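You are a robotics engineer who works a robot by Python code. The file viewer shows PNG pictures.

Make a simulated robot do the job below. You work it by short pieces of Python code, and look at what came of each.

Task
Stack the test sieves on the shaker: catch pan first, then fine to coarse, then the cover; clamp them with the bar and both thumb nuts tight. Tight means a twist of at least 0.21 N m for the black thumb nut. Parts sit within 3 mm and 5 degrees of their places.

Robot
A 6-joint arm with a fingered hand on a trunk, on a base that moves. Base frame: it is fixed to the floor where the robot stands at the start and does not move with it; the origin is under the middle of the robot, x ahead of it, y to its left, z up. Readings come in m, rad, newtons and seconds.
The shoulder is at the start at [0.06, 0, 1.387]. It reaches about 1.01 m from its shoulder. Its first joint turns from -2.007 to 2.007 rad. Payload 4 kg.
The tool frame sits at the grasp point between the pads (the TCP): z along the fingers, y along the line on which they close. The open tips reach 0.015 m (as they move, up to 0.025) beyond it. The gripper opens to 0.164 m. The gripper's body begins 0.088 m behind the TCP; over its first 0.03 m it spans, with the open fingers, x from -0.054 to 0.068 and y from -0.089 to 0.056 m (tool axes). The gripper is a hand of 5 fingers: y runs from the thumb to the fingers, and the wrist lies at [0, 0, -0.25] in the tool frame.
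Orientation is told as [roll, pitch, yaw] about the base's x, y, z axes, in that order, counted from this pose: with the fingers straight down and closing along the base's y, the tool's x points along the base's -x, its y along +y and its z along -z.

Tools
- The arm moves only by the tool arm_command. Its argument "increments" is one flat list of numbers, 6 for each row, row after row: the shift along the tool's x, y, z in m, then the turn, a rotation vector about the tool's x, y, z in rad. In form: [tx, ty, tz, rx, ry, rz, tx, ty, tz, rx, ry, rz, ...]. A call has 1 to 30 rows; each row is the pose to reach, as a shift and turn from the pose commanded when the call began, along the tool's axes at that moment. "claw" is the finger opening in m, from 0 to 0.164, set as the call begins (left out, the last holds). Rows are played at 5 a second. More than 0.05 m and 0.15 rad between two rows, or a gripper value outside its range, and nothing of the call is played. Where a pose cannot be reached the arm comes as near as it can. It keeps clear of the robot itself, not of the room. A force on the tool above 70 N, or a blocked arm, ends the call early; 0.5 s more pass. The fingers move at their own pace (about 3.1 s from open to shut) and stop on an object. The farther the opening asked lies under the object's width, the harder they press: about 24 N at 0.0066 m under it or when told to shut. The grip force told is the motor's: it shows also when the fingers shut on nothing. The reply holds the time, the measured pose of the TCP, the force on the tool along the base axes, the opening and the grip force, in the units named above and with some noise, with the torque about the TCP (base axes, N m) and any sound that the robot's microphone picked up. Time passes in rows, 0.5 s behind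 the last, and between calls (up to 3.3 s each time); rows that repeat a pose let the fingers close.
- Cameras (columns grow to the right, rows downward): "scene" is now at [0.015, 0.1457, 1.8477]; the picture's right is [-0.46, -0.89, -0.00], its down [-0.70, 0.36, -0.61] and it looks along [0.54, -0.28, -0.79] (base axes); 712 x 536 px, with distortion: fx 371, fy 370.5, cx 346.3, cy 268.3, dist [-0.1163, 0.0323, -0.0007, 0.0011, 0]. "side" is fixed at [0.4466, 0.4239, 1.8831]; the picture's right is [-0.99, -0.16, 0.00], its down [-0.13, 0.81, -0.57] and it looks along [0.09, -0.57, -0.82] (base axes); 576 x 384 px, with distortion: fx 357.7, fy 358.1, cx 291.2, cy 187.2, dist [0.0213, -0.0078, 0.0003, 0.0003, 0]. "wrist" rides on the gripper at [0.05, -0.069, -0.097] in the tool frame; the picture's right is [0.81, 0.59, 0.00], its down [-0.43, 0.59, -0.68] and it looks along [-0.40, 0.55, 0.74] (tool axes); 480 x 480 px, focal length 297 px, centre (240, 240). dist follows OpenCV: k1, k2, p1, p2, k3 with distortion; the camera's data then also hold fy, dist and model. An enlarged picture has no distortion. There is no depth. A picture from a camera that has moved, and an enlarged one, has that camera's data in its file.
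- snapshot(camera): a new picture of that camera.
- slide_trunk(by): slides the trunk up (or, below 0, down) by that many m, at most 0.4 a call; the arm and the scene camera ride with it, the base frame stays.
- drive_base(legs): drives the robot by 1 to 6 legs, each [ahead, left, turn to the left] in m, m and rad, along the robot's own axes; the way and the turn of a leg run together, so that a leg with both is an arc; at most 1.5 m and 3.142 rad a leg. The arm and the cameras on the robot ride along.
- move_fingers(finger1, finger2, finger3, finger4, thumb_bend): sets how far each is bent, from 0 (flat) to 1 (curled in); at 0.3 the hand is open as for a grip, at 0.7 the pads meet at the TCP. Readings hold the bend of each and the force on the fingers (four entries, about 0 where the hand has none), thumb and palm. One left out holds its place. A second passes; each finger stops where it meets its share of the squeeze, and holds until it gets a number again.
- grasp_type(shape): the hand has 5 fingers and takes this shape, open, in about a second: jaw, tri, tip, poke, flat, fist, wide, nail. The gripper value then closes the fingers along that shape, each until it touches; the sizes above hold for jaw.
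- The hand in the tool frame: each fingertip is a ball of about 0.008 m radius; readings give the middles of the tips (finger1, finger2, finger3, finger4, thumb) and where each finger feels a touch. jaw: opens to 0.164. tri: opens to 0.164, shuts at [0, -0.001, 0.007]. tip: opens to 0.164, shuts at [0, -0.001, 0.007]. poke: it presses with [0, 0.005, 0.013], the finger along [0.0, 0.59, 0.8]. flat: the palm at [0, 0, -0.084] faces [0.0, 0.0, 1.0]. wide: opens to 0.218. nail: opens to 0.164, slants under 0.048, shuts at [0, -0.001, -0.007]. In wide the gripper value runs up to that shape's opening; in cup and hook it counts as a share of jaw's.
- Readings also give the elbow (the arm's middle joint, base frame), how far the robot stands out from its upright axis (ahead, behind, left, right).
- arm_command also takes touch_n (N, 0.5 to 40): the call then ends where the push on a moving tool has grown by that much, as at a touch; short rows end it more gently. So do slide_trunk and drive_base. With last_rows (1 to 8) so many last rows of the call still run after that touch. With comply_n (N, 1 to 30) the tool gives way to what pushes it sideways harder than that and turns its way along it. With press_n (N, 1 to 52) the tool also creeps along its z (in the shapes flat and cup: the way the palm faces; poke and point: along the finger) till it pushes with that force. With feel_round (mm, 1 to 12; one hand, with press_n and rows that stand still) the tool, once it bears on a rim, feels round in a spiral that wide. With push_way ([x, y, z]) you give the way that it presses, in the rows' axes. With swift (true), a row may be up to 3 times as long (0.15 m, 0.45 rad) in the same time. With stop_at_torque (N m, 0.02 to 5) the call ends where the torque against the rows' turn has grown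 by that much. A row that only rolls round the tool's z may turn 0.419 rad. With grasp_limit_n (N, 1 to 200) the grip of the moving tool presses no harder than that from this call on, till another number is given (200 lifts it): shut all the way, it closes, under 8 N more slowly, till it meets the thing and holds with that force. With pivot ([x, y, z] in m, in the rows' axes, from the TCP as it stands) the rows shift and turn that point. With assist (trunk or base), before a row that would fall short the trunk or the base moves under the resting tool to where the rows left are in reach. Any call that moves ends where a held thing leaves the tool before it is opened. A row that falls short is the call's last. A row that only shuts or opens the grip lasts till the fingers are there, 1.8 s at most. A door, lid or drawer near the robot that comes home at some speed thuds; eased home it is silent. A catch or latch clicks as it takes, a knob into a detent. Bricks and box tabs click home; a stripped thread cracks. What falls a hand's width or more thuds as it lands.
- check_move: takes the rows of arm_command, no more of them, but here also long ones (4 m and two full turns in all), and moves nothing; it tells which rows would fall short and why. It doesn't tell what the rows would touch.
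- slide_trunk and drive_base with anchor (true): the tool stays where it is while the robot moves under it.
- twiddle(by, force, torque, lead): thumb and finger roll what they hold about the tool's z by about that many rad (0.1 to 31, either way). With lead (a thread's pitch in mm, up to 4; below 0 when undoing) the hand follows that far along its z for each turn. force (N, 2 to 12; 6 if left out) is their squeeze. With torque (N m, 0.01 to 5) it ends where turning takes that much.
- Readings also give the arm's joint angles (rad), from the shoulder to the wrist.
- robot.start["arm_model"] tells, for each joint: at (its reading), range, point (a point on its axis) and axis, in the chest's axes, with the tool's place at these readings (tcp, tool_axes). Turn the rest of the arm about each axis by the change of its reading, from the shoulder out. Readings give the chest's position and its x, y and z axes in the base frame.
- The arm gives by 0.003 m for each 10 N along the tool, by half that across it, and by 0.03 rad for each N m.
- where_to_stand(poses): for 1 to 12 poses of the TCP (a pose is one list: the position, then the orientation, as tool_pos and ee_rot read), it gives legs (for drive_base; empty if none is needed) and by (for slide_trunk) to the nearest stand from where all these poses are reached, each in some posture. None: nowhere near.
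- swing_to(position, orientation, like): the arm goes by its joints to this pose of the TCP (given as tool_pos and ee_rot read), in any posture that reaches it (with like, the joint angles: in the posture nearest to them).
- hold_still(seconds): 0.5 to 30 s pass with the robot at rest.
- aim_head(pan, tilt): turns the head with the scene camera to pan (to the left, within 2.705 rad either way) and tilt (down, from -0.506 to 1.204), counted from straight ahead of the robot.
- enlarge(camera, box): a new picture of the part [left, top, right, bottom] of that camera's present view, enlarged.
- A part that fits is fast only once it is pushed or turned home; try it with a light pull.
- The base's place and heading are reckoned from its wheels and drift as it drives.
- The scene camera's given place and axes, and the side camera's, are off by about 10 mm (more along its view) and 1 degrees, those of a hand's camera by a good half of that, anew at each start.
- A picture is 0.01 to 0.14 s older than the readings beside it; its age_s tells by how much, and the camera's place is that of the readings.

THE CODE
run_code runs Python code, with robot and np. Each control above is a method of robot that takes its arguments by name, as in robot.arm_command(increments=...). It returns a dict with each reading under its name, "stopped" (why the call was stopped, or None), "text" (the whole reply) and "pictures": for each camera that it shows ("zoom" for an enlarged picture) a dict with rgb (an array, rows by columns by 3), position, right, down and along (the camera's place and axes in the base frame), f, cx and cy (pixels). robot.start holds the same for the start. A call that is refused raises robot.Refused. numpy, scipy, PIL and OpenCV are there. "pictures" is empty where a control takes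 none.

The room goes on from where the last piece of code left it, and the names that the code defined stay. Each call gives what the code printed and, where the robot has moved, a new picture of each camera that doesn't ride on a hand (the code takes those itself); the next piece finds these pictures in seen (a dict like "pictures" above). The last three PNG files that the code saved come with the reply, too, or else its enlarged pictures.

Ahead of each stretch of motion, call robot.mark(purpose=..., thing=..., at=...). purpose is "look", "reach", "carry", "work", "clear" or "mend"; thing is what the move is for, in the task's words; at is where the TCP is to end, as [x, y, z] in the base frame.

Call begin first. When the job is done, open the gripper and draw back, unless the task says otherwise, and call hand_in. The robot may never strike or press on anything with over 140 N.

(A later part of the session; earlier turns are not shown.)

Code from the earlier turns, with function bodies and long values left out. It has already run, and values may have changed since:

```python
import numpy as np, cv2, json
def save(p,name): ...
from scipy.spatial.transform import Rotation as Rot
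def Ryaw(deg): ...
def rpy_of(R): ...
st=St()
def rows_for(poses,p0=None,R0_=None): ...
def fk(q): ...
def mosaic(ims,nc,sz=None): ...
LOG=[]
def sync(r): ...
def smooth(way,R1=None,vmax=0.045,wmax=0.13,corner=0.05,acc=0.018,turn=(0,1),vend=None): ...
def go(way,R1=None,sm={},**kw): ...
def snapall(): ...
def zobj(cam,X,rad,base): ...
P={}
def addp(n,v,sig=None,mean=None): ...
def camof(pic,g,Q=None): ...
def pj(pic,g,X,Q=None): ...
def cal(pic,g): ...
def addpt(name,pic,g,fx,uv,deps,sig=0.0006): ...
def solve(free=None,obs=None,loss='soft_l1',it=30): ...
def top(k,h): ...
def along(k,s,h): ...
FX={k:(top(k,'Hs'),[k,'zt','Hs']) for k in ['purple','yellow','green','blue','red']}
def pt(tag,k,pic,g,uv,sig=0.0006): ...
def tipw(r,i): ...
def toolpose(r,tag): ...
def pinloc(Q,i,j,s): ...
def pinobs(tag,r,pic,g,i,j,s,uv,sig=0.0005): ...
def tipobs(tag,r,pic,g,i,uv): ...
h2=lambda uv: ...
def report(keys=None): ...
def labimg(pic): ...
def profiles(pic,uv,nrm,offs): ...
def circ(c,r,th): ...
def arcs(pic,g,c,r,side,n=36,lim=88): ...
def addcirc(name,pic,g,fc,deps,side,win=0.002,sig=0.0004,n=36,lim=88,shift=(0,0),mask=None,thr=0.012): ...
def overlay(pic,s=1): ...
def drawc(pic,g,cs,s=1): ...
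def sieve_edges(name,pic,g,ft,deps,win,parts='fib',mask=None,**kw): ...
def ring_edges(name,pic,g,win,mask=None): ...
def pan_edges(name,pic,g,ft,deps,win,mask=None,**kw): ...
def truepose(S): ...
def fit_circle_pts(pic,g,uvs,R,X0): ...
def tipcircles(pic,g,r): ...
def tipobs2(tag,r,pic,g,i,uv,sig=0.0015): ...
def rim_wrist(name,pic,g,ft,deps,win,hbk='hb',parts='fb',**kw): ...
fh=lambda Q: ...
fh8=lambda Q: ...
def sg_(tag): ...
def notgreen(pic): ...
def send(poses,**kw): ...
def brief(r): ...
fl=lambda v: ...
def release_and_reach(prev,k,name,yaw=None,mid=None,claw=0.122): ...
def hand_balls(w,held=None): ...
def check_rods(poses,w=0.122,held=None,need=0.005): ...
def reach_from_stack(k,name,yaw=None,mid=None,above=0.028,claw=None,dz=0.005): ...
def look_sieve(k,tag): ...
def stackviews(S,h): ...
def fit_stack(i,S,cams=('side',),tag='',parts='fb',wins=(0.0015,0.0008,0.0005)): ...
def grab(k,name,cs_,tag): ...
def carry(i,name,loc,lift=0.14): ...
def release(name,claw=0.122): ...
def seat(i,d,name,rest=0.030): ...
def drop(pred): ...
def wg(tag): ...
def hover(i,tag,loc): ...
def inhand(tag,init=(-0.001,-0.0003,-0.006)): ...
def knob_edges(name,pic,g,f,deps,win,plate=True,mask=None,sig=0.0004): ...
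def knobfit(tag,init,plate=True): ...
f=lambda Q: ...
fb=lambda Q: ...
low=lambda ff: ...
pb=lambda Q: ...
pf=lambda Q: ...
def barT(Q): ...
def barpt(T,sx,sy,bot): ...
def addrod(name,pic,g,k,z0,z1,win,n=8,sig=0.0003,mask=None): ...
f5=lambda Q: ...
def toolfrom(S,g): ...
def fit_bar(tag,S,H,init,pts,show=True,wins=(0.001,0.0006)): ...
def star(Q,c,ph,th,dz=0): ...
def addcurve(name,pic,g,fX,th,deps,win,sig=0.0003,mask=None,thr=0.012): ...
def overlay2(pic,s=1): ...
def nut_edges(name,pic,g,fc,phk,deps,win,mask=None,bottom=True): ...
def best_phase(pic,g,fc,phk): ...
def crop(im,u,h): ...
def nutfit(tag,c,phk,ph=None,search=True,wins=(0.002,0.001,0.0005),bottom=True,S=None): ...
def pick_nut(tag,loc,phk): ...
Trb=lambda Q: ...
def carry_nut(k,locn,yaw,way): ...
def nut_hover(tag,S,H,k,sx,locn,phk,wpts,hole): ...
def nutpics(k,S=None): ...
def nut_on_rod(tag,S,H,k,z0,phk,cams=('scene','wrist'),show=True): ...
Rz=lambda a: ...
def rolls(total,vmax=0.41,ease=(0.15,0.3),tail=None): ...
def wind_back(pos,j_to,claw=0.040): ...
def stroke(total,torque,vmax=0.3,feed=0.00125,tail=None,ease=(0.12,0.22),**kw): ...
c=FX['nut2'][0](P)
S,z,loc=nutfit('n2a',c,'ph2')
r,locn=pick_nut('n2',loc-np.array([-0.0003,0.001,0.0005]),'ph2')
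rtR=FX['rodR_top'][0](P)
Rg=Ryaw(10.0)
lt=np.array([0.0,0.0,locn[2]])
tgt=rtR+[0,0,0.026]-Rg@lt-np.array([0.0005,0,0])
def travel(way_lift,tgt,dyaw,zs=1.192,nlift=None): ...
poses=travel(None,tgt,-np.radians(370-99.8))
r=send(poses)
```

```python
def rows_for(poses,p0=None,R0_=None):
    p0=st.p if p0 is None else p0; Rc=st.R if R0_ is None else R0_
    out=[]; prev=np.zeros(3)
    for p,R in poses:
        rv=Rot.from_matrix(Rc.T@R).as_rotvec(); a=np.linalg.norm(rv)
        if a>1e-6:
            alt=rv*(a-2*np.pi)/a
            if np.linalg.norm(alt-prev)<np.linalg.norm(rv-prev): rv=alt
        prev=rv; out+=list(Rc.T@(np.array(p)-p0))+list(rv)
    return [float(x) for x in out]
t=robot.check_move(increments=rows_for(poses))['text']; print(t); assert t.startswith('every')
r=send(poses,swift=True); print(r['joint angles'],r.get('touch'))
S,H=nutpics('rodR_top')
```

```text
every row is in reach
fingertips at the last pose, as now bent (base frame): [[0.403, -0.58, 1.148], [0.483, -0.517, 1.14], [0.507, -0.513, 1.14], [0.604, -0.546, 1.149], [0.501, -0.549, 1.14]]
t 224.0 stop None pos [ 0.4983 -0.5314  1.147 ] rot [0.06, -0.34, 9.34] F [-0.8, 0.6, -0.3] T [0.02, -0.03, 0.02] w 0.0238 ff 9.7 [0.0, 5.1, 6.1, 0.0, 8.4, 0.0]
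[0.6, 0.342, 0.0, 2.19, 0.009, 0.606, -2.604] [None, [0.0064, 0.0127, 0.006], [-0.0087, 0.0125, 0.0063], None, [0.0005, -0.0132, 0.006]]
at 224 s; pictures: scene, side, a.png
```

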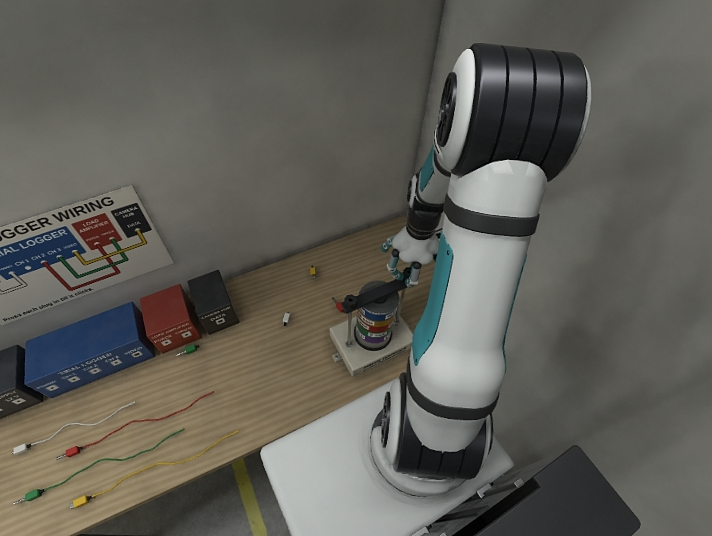

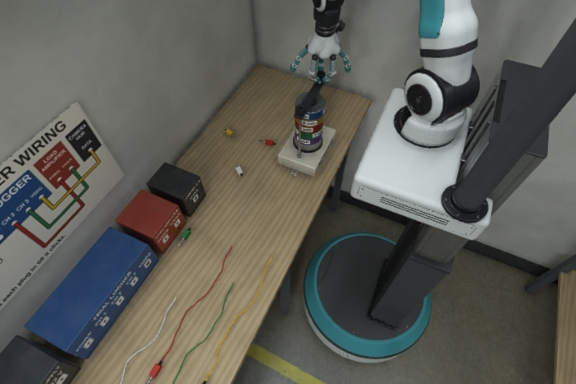

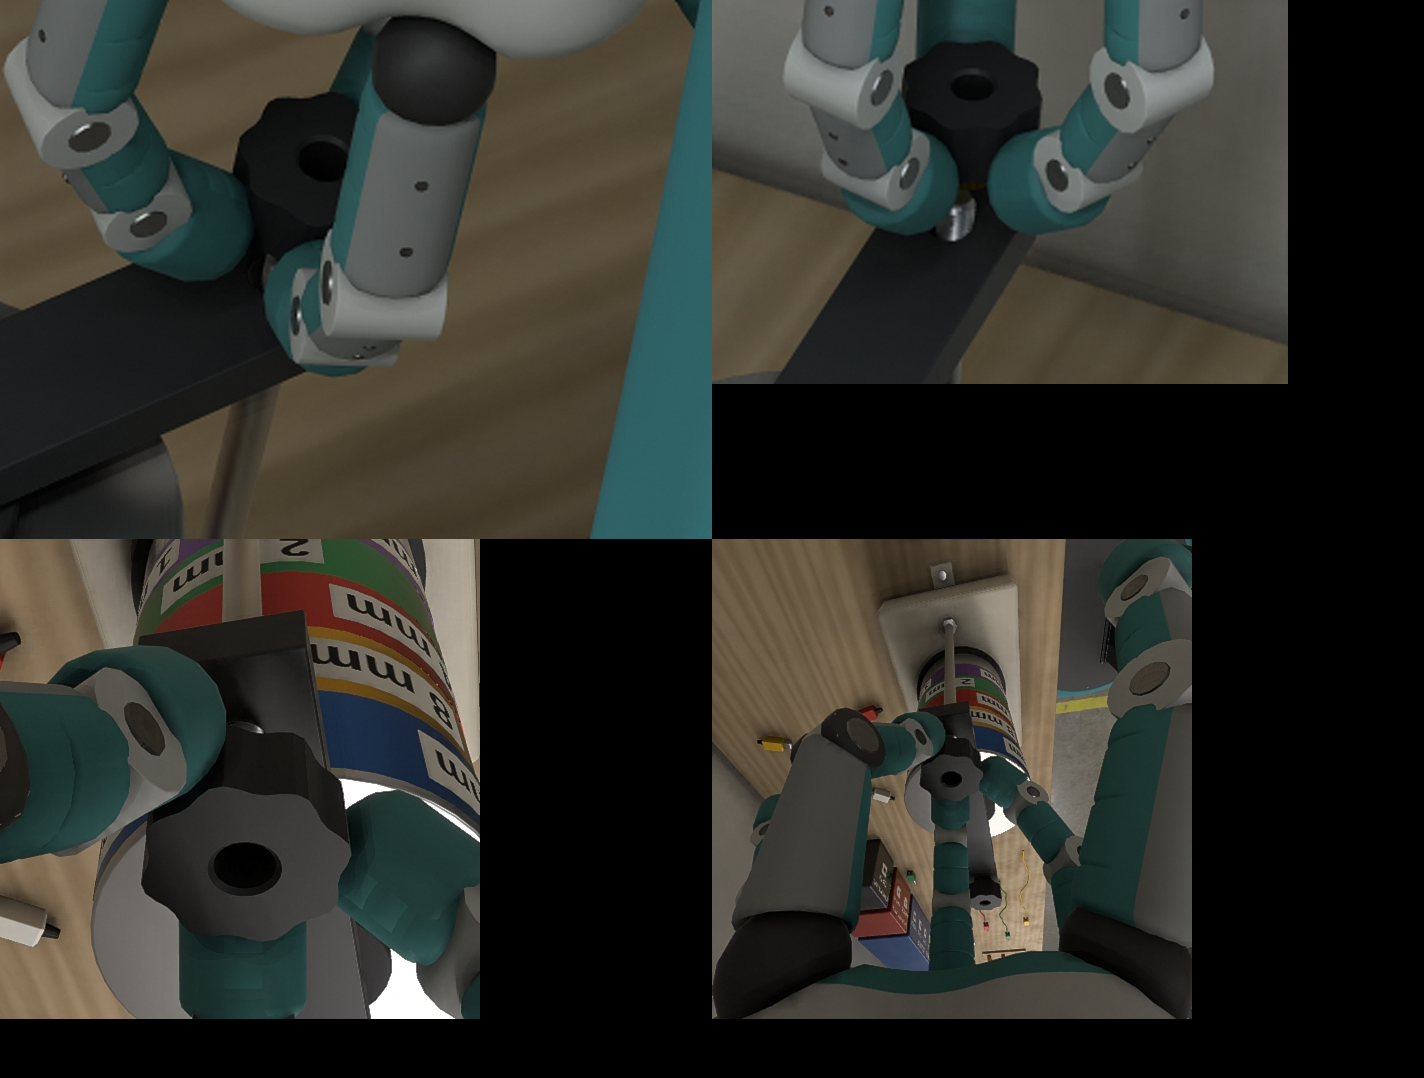

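```python
import inspect
d=nut_hover('n2h',S,H,'rodR_top',-1,locn,'phh',[(-1,1,0,(308,101)),(-1,1,1,(304,72)),(-1,-1,1,(140,97))],{'wrist':(245,328),'side':(260,87),'scene':(326,159)})
print(d)
```

```text
nut top - rod top [-0.0016 -0.0021  0.0263] [0.0001 0.0002 0.0002] ew [-0.0002 -0.0015 -0.0005  0.0003  0.0001 -0.0004] nut-cmd [-0.0011 -0.0021  0.0015]
[-0.00157837 -0.00207078  0.02627096]
at 224 s; pictures: a.png
```

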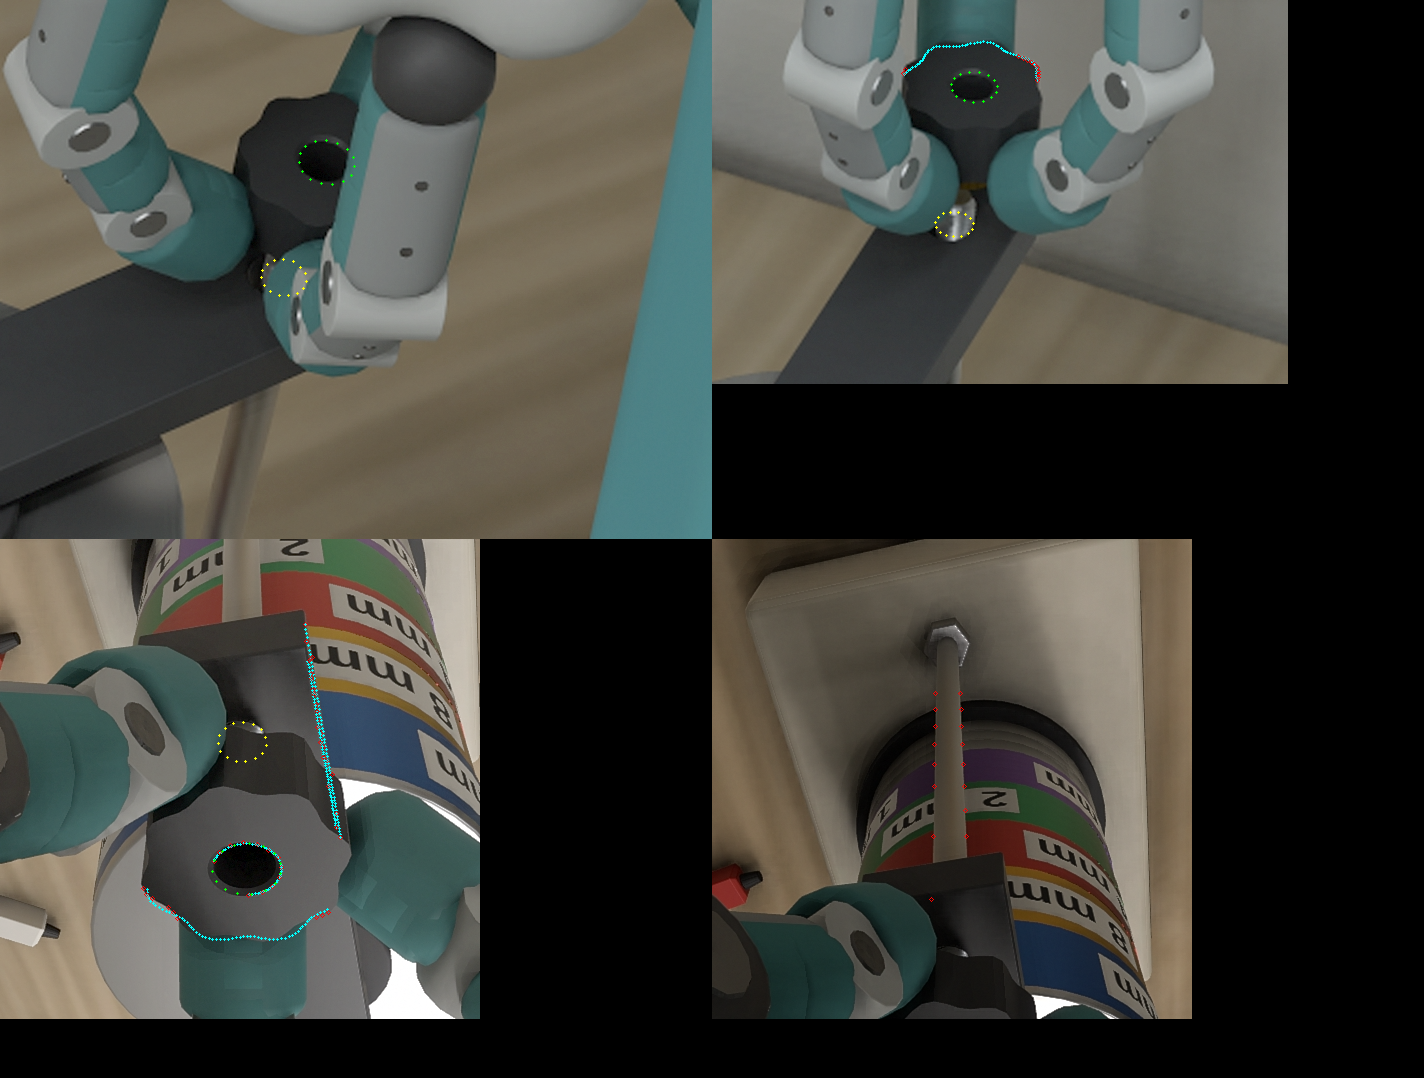

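```python
p0=st.p.copy(); tg=p0+np.r_[-d[:2],0]
robot.mark(purpose='carry',thing='right thumb nut',at=[float(tg[0]),float(tg[1]),float(p0[2]-0.011)])
poses=[(p0+np.r_[-d[:2]*0.55,-0.0008],st.R),(tg+[0,0,-0.002],st.R)]+[(tg+[0,0,-0.002-0.0015*i],st.R) for i in range(1,9)]
r=send(poses,touch_n=3)
print(r['text'][:600]); print(st.p)
S,H=nutpics('rodR_top')
```

```text
t 226.3 stop stopped in row 9: the force on the tool changed by as much as was asked; the commanded pose now lies on the row's line, as far along as the tool got pos [ 0.4996 -0.5295  1.1369] rot [0.06, -0.34, 9.34] F [-0.7, 0.0, 0.1] T [-0.05, -0.01, 0.04] w 0.0241 ff 10.0 [0.0, 5.6, 6.5, 0.0, 9.2, 0.1]
time: 226.3
tool_pos: [0.4996, -0.5295, 1.1369]
ee_rot: [0.001, -0.006, 0.163]
wrist_force: [-0.7, 0.0, 0.1]
ft_torque: [-0.05, -0.01, 0.04]
gripper_width: 0.0241
finger_force: 10.0
shape: tip
bend: [0.28, 0.64, 0.64, 0.27, 0.64]
finger forces: [0.0, 5.6, 6.5, 0.0, 9.2, 0.1]
fingertips: [[0.0873, -0.0295, 0.0055], [0.0119, 0.0172, 0.0065], [-0.0116, 0.0164, 0.0073], [-0.0884, -0.0297, 0.0048], [0.0008, -0.0189, 0.0052]]
touch: [-, [0.0071, 0.0138, 0.0059], [-0.0085, 0.0109, 0.0076], -, [0.0002, -0.0129, 0.0064]]
joint angles: [0.593, 0.36, 0.0, 2.196, 0.009, 0.583, -2.597]
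elbow: [0.3262, -0.3
[ 0.49995334 -0.52766636  1.1376    ]
at 226 s; pictures: scene, side, a.png
```

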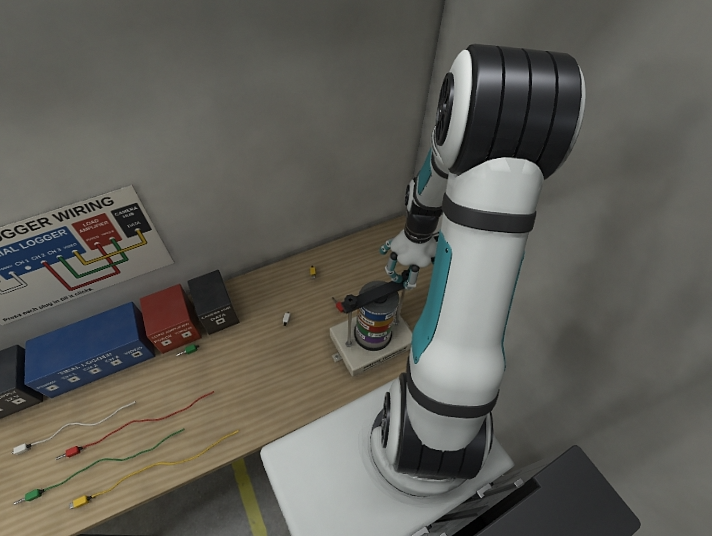

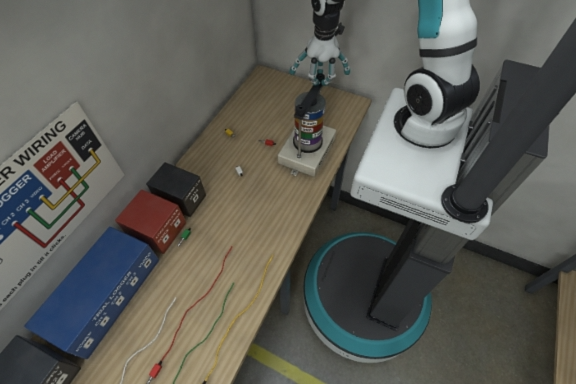

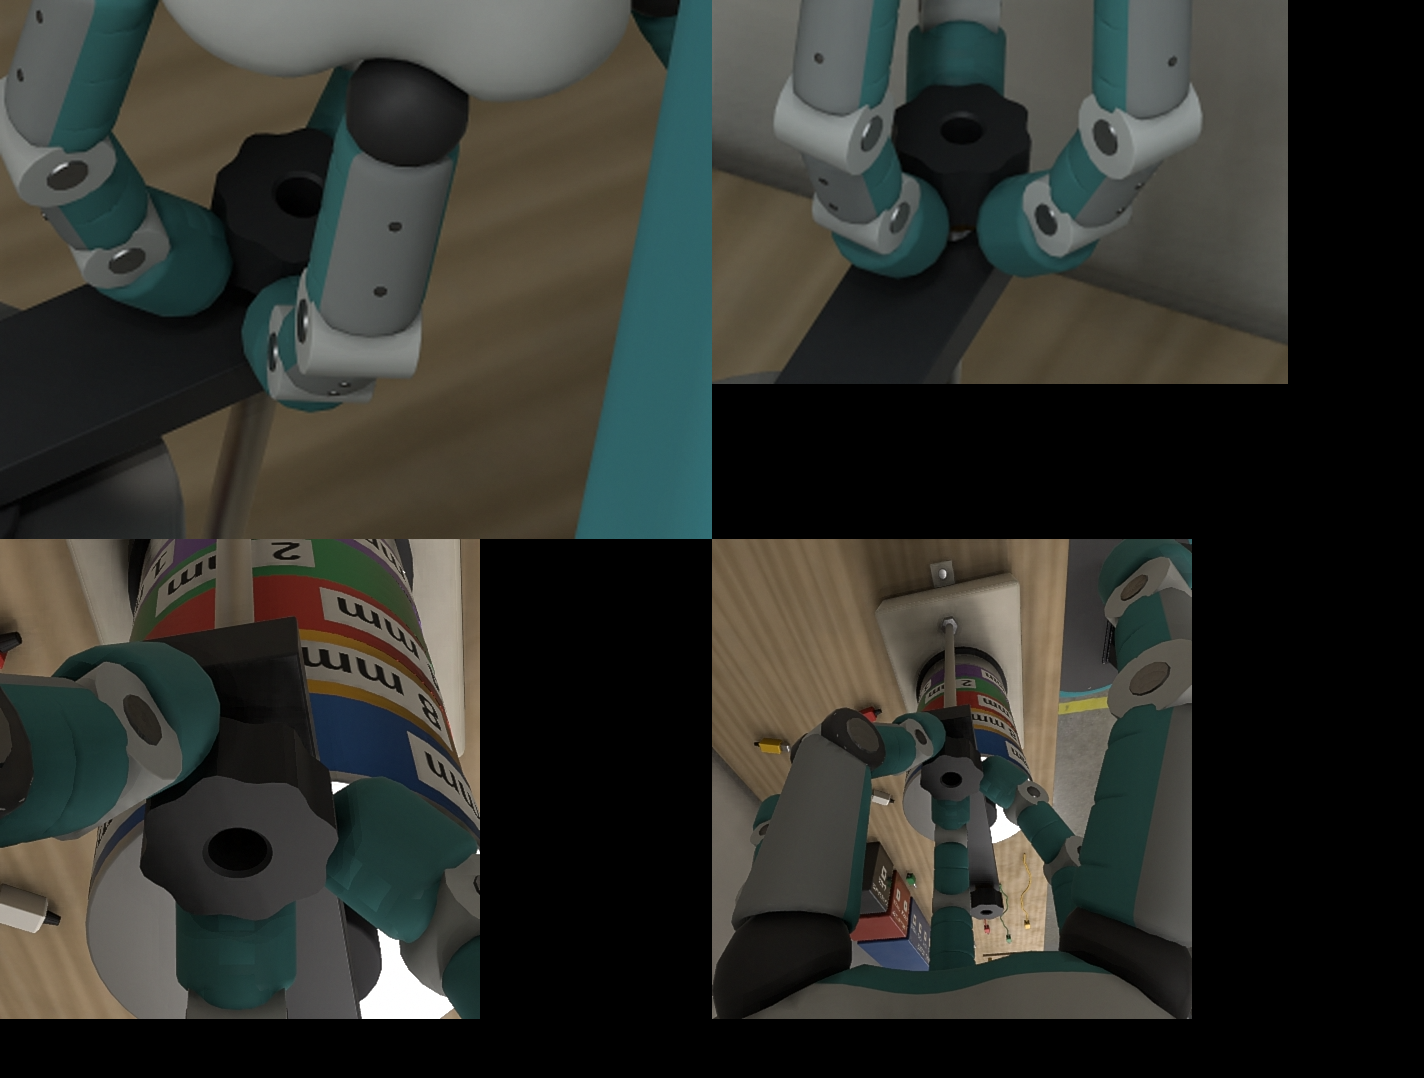

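```python
z=nut_on_rod('n2a',S,H,'rodR_top',1.1382,'phh',cams=('side',))
print(truepose(S)[0], st.p)
for r_ in LOG[-12:]:
    print(r_['time'], r_['stopped'], r_['tool_pos'], r_['wrist_force'], r_['ft_torque'], r_['gripper_width'], r_['finger_force'], r_['joint angles'][6])
```

```text
nut top z 1.1385 +- 0.0002 above bar 0.0244 xy [-0.0003 -0.0001] phase 41.0
[ 0.49935252 -0.52862773  1.13920793] [ 0.49995334 -0.52766636  1.1376    ]
158.0 None [0.5804, -0.0281, 0.8686] [-0.5, 1.3, -0.3] [0.0, 0.01, -0.02] 0.0256 10.7 0.546
161.9 None [0.5399, -0.3796, 1.1442] [0.0, -0.2, -0.6] [0.01, 0.01, -0.02] 0.0255 10.2 -0.827
163.6 stopped in row 6: the force on the tool changed by as much as was asked; the commanded pose now lies on the row's line, as far along as the tool got [0.5418, -0.3796, 1.1386] [-1.3, 0.2, -0.4] [0.0, 0.0, 0.0] 0.0256 10.1 -0.824
204.5 None [0.5394, -0.3802, 1.1372] [-0.1, 0.1, -0.4] [-0.02, -0.02, -0.05] 0.0392 0.1 -2.822
205.8 None [0.5394, -0.3802, 1.1371] [-0.1, -0.5, 0.0] [-0.02, -0.02, -0.02] 0.0236 6.3 -2.819
210.5 None [0.5419, -0.3801, 1.1348] [-2.0, -0.1, 0.3] [-0.03, 0.01, 0.03] 0.0245 5.7 2.789
212.4 None [0.5419, -0.3798, 1.1352] [0.7, 0.3, -0.2] [0.01, 0.01, 0.0] 0.0477 0.1 2.786
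215.4 None [0.6806, -0.3716, 0.9021] [0.7, 0.5, -0.8] [0.02, 0.02, 0.03] 0.0478 0.1 2.635
216.6 None [0.6781, -0.3701, 0.8676] [0.7, -0.2, -0.7] [0.01, 0.01, 0.02] 0.0478 0.1 2.632
218.1 None [0.6777, -0.3701, 0.8674] [-0.3, -0.8, 0.0] [0.0, 0.0, 0.01] 0.024 9.8 2.632
224.0 None [0.4983, -0.5314, 1.147] [-0.8, 0.6, -0.3] [0.02, -0.03, 0.02] 0.0238 9.7 -2.604
226.3 stopped in row 9: the force on the tool changed by as much as was asked; the commanded pose now lies on the row's line, as far along as the tool got [0.4996, -0.5295, 1.1369] [-0.7, 0.0, 0.1] [-0.05, -0.01, 0.04] 0.0241 10.0 -2.597
at 226 s; pictures: a.png
```

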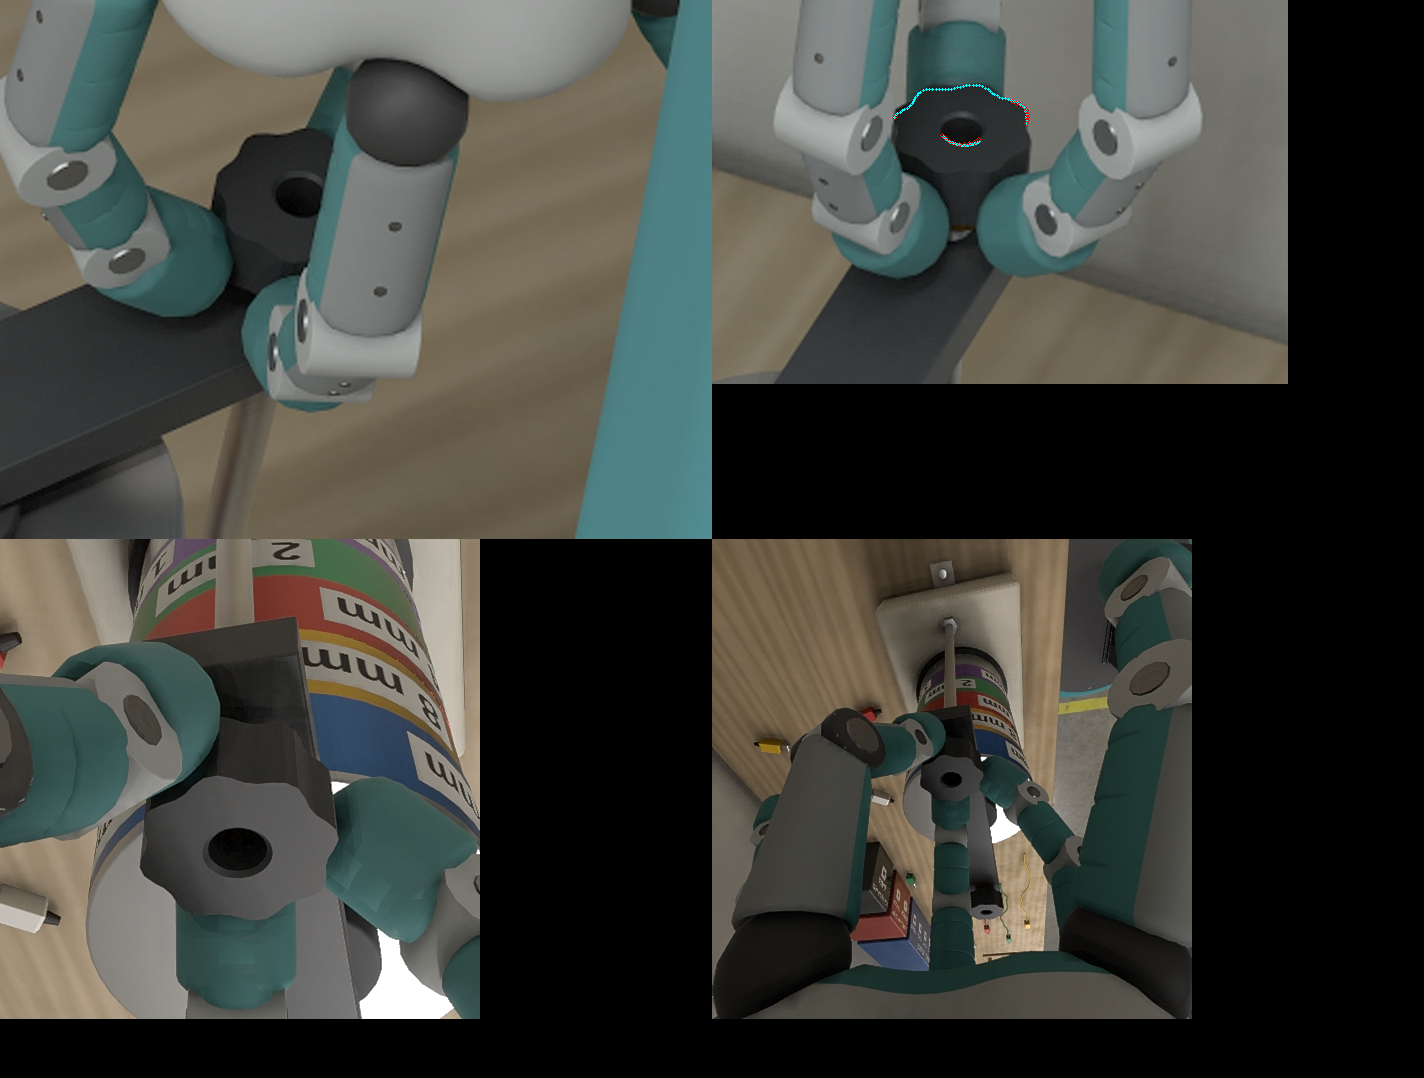

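```python
p,R=truepose(S)
o,Rc=camof(H['wrist'],wg('tmp0'),None)
zw=H['wrist']; dv=Rc@np.array([(238-zw['cx'])/zw['f'],(312-zw['cy'])/zw['f'],1])
for zt in (1.1375,1.1385,1.1395):
    X=o+dv*(zt-o[2])/dv[2]; print(zt,X.round(4),(R.T@(X-p)).round(4))
print(np.degrees(rpy_of(R)), np.degrees(rpy_of(st.R)))
print(st.last['fingertips'],st.last['touch'])
T=np.array([st.last['fingertips'][i] for i in (1,2,4)])
A=2*(T[1:,:2]-T[0,:2]); b=(T[1:,:2]**2).sum(1)-(T[0,:2]**2).sum(); c=np.linalg.solve(A,b); print(c,np.linalg.norm(T[0,:2]-c))
```

```text
1.1375 [ 0.5018 -0.525   1.1375] [-0.003   0.0032  0.0017]
1.1385 [ 0.5014 -0.5258  1.1385] [-0.0025  0.0024  0.0007]
1.1395 [ 0.501  -0.5266  1.1395] [-0.002   0.0017 -0.0003]
[ 0.04787742 -0.39919287  9.36781488] [ 0.  0. 10.]
[[0.0873, -0.0295, 0.0055], [0.0119, 0.0172, 0.0065], [-0.0116, 0.0164, 0.0073], [-0.0884, -0.0297, 0.0048], [0.0008, -0.0189, 0.0052]] [None, [0.0071, 0.0138, 0.0059], [-0.0085, 0.0109, 0.0076], None, [0.0002, -0.0129, 0.0064]]
[0.00069162 0.00088983] 0.01979013022360461
at 226 s; pictures: none, as the robot has not moved
```

```python
def stroke2(total,torque,drift=(0,0,0),push=0.0,vmax=0.3,feed=0.00125,tail=None,ease=(0.12,0.22),**kw):
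    j0=st.last['joint angles'][6]; p0,Rs=st.p.copy(),st.R.copy(); a=rolls(total,vmax=vmax,ease=ease,tail=tail)
    pos=lambda x:p0-[0,0,feed*x/(2*np.pi)+push*min(1,abs(x)/0.6)]+np.array(drift)*min(1,abs(x)/3.0)
    poses=[(pos(x),Rs@Rz(x)) for x in a]
    r=robot.arm_command(increments=rows_for(poses),stop_at_torque=torque,**kw); st.last=r; LOG.append(r); brief(r)
    done=r['joint angles'][6]-j0
    if r['stopped']: st.p=pos(done); st.R=Rs@Rz(done)
    else: st.p,st.R=poses[-1]
    print('turned',round(done,3),'of',total,'j7',r['joint angles'][6],r.get('touch'),r.get('sound')); return r
robot.mark(purpose='work',thing='right thumb nut',at=[0.499,-0.529,1.136])
r=stroke2(5.4,0.09,drift=(-0.0009,-0.0011,0),push=0.0005,vmax=0.27,grasp_limit_n=7)
S,H=nutpics('rodR_top')
```

```text
t 231.1 stop None pos [ 0.4992 -0.53    1.1357] rot [0.06, -0.4, 60.62] F [1.1, 1.7, -3.0] T [0.02, 0.0, 0.03] w 0.0236 ff 6.7 [0.0, 3.4, 4.1, 0.0, 6.0, 0.0]
turned 5.386 of 5.4 j7 2.789 [None, [0.0072, 0.0122, 0.0068], [-0.0072, 0.0122, 0.0076], None, [0.0, -0.0142, 0.0057]] None
at 231 s; pictures: scene, side, a.png
```

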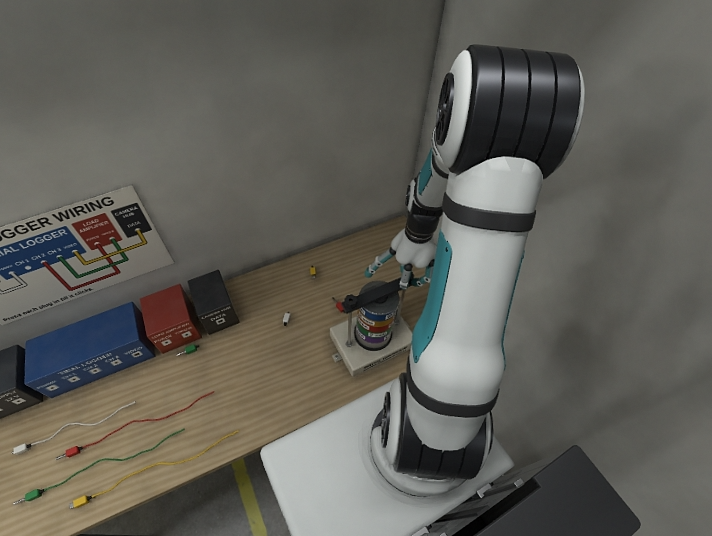

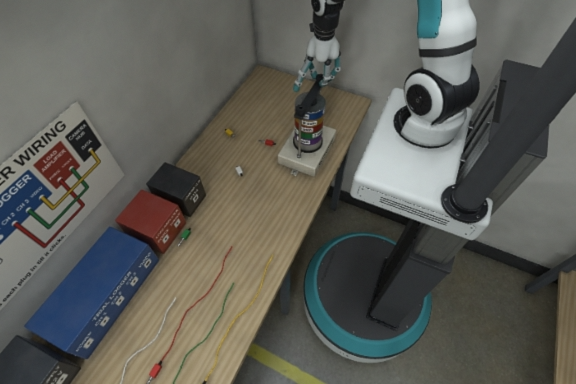

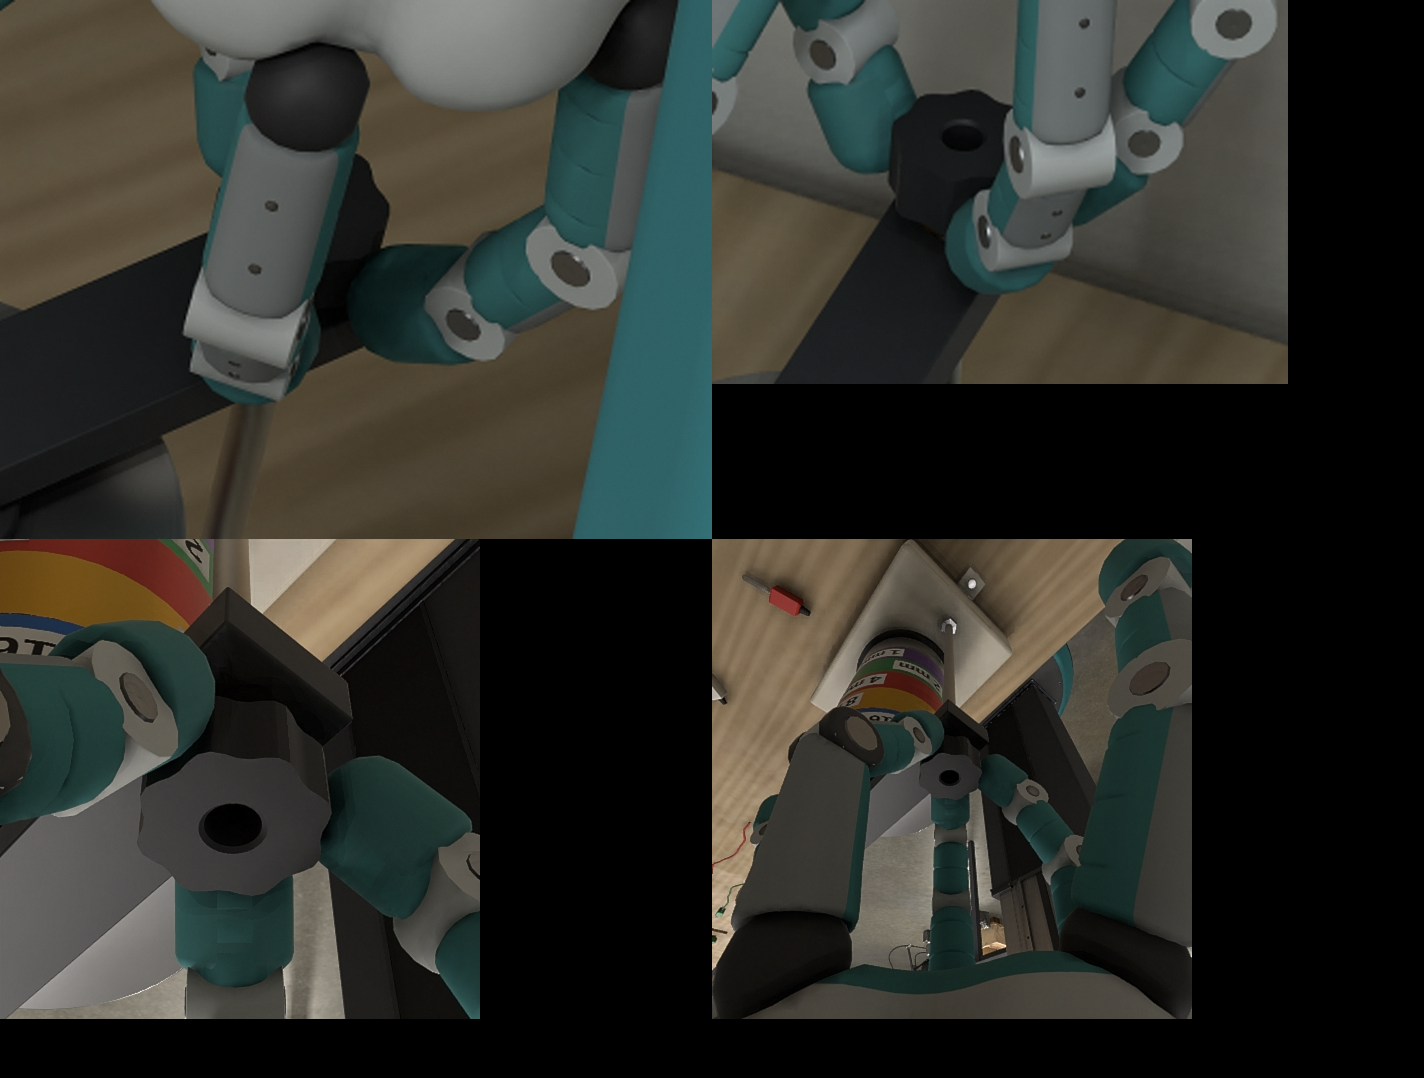

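```python
z=nut_on_rod('n2s1',S,H,'rodR_top',1.1368,'phh',cams=('side',)); print(st.p)
```

```text
nut top z 1.1371 +- 0.0002 above bar 0.0231 xy [-0.0001 -0.    ] phase 40.9
[ 0.49905334 -0.52876636  1.1360257 ]
at 231 s; pictures: a.png
```

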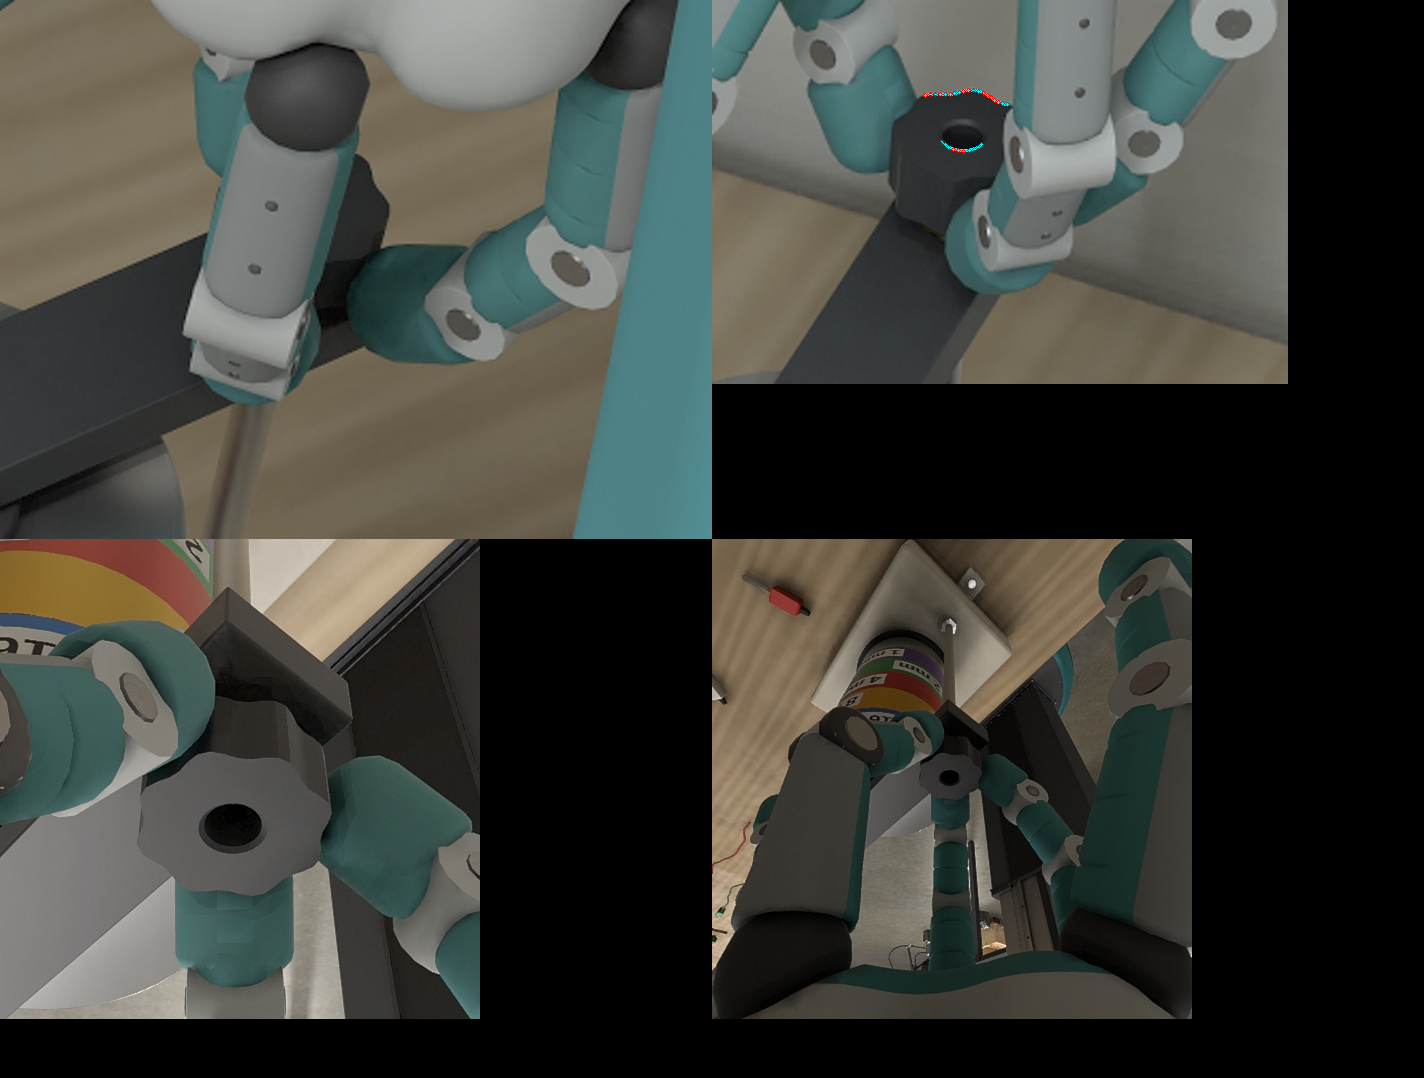

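```python
def rewind(pos,j_to=-2.8,claw=0.038):
    j=st.last['joint angles'][6]; Rv=Ryaw(np.degrees(rpy_of(st.R)[2])); a=rolls(j_to-j,ease=(0.12,0.3))
    pos=np.array(pos,float)
    return send([(st.p.copy(),st.R)]+[(pos,Rv@Rz(x)) for x in a],claw=claw)
rR=FX['rodR_top'][0](P)
posR=np.array([rR[0]-0.0003,rR[1]+0.0005,1.1371+0.0003])
robot.mark(purpose='work',thing='right thumb nut',at=[float(x) for x in posR])
r=rewind(posR)
r=send([(st.p,st.R)],claw=0.015,grasp_limit_n=8)
print(r['fingertips'],r['touch'])
r=stroke2(5.6,0.08,vmax=0.36)
S,H=nutpics('rodR_top')
z=nut_on_rod('n2s2',S,H,'rodR_top',1.1358,'phh',cams=('side',)); print(st.p)
```

```text
t 236.1 stop None pos [ 0.4983 -0.5306  1.1386] rot [0.11, 0.06, 20.63] F [1.2, 0.3, -0.3] T [-0.01, -0.03, -0.01] w 0.0369 ff 0.1 [0.1, 0.1, 0.1, 0.0, 0.0, 0.0]
t 237.4 stop None pos [ 0.4983 -0.5305  1.1381] rot [0.11, 0.0, 20.4] F [1.1, 0.9, -1.2] T [0.01, 0.0, 0.02] w 0.0246 ff 5.1 [0.0, 2.7, 3.3, 0.1, 4.6, 0.1]
   | mean force: [0.14, 0.18, 0.18]
[[0.1043, -0.0336, -0.0027], [0.0116, 0.015, 0.0059], [-0.0133, 0.0185, 0.0052], [-0.105, -0.0341, -0.0026], [-0.0004, -0.0188, 0.0055]] [None, [0.0079, 0.0111, 0.0074], [-0.0077, 0.0139, 0.0064], None, [0.0, -0.0132, 0.0058]]
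t 241.6 stop None pos [ 0.4984 -0.5308  1.136 ] rot [-0.17, -0.06, 59.36] F [1.9, -1.4, -0.8] T [-0.01, 0.02, 0.0] w 0.0257 ff 8.1 [0.0, 4.3, 3.6, 0.0, 7.7, 0.0]
turned 5.603 of 5.6 j7 2.819 [None, [0.0074, 0.0113, 0.0062], [-0.0085, 0.0124, 0.0059], None, [-0.0001, -0.0141, 0.006]] None
nut top z 1.1361 +- 0.0002 above bar 0.022 xy [-0.0002 -0.    ] phase 40.6
[ 0.49857497 -0.52923714  1.13628592]
at 242 s; pictures: scene, side, a.png
```

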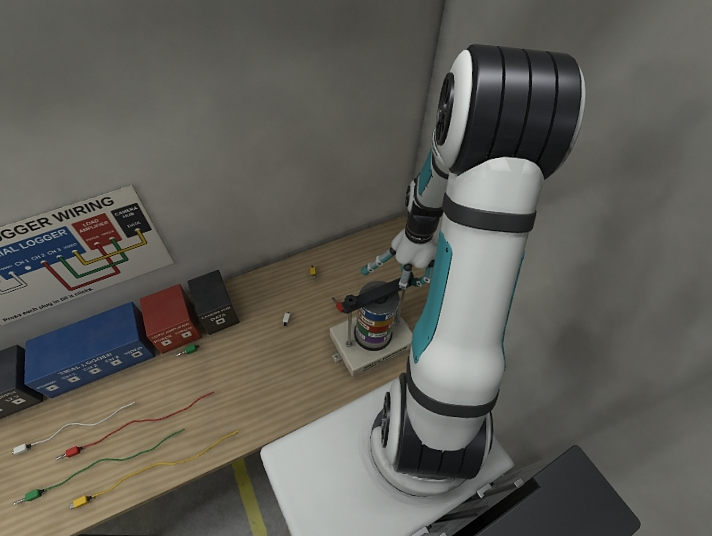

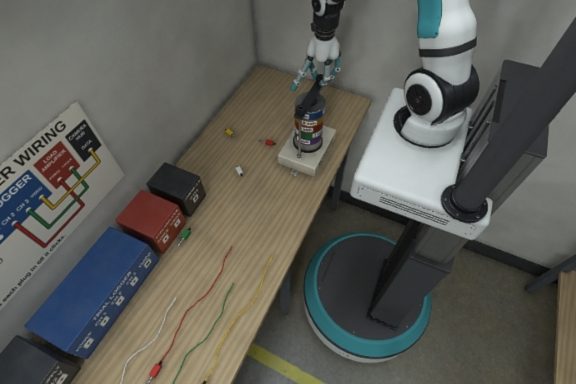

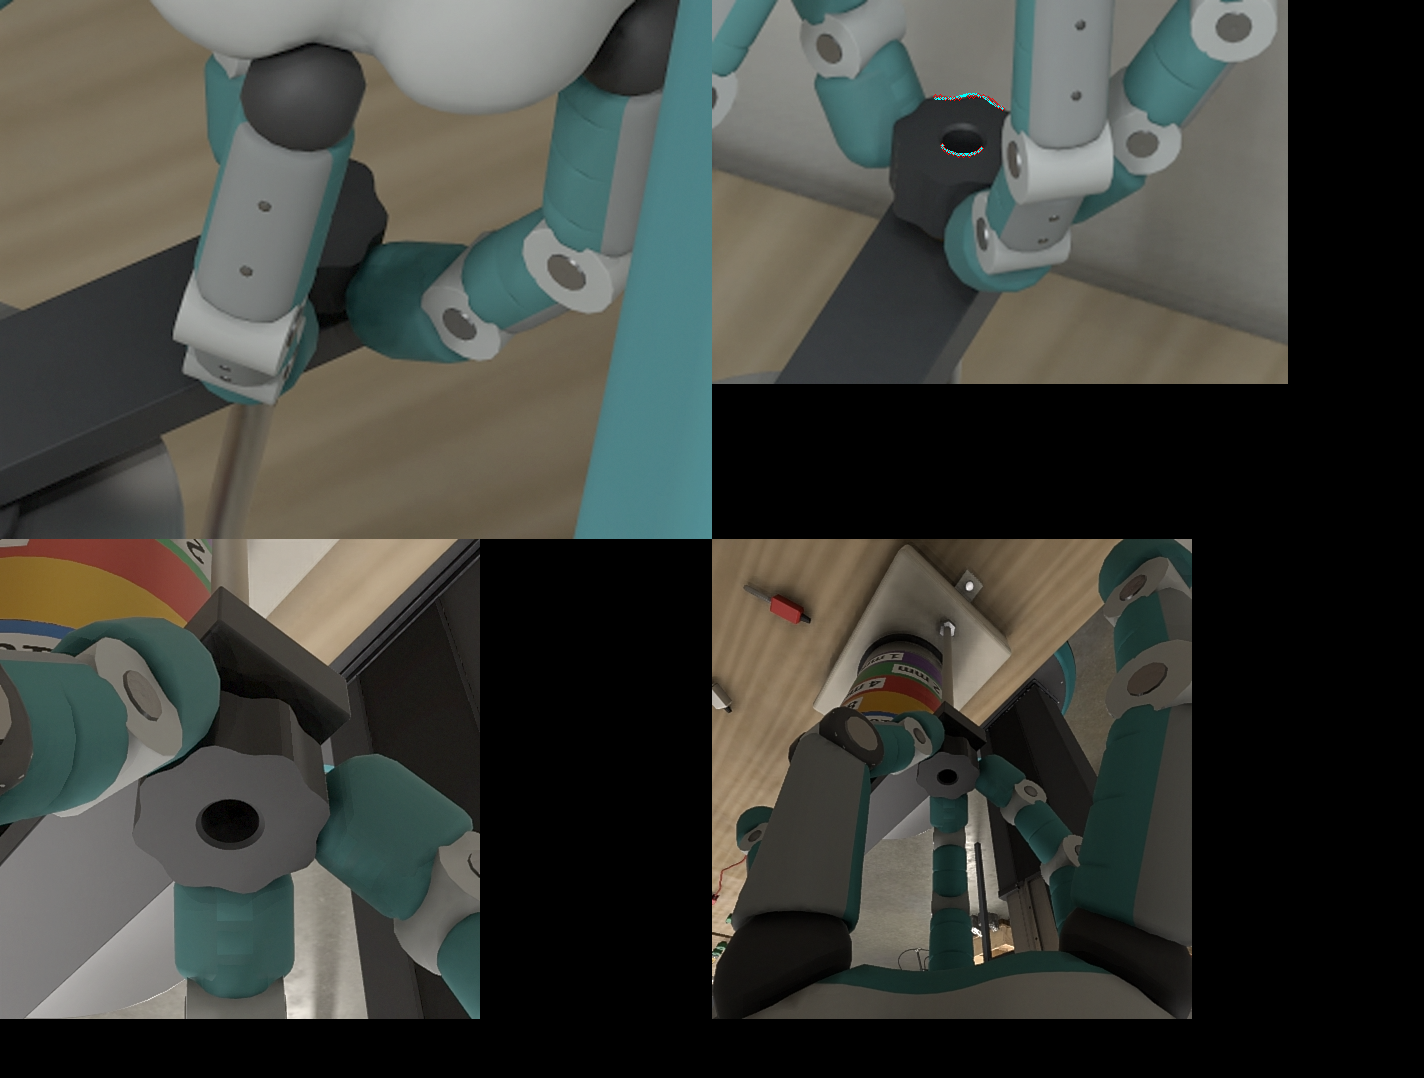

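```python
posR[2]=1.1361+0.0003
robot.mark(purpose='work',thing='right thumb nut',at=[float(x) for x in posR])
r=rewind(posR)
r=send([(st.p,st.R)],claw=0.015,grasp_limit_n=10)
r=stroke2(5.6,0.08,vmax=0.36)
S,H=nutpics('rodR_top')
z=nut_on_rod('n2s3',S,H,'rodR_top',1.135,'phh',cams=('side',)); print(st.p)
```

```text
t 246.3 stop None pos [ 0.4984 -0.5297  1.1361] rot [-0.11, -0.29, 21.77] F [-1.1, -0.6, -0.2] T [0.04, -0.01, 0.03] w 0.0395 ff 0.1 [0.1, 0.0, 0.0, 0.1, 0.0, 0.0]
t 247.6 stop None pos [ 0.4982 -0.5287  1.136 ] rot [0.0, -0.29, 21.43] F [-0.2, 1.9, -0.4] T [0.02, -0.02, 0.04] w 0.0244 ff 7.1 [0.0, 4.1, 4.2, 0.0, 5.6, 0.0]
   | mean force: [-0.16, 0.68, 0.02]
t 251.7 stop None pos [ 0.4974 -0.5298  1.1351] rot [0.0, -0.17, 60.91] F [0.5, 2.3, 0.1] T [0.03, -0.04, -0.03] w 0.0259 ff 9.0 [0.1, 3.3, 3.9, 0.0, 4.9, 0.0]
turned 5.601 of 5.6 j7 2.789 [None, [0.0075, 0.0104, 0.0056], [-0.0086, 0.0133, 0.0054], None, [-0.0009, -0.0141, 0.0066]] None
nut top z 1.1349 +- 0.0002 above bar 0.0208 xy [-0.0001 -0.    ] phase 40.4
[ 0.49857497 -0.52923714  1.13528592]
at 252 s; pictures: scene, side, a.png
```

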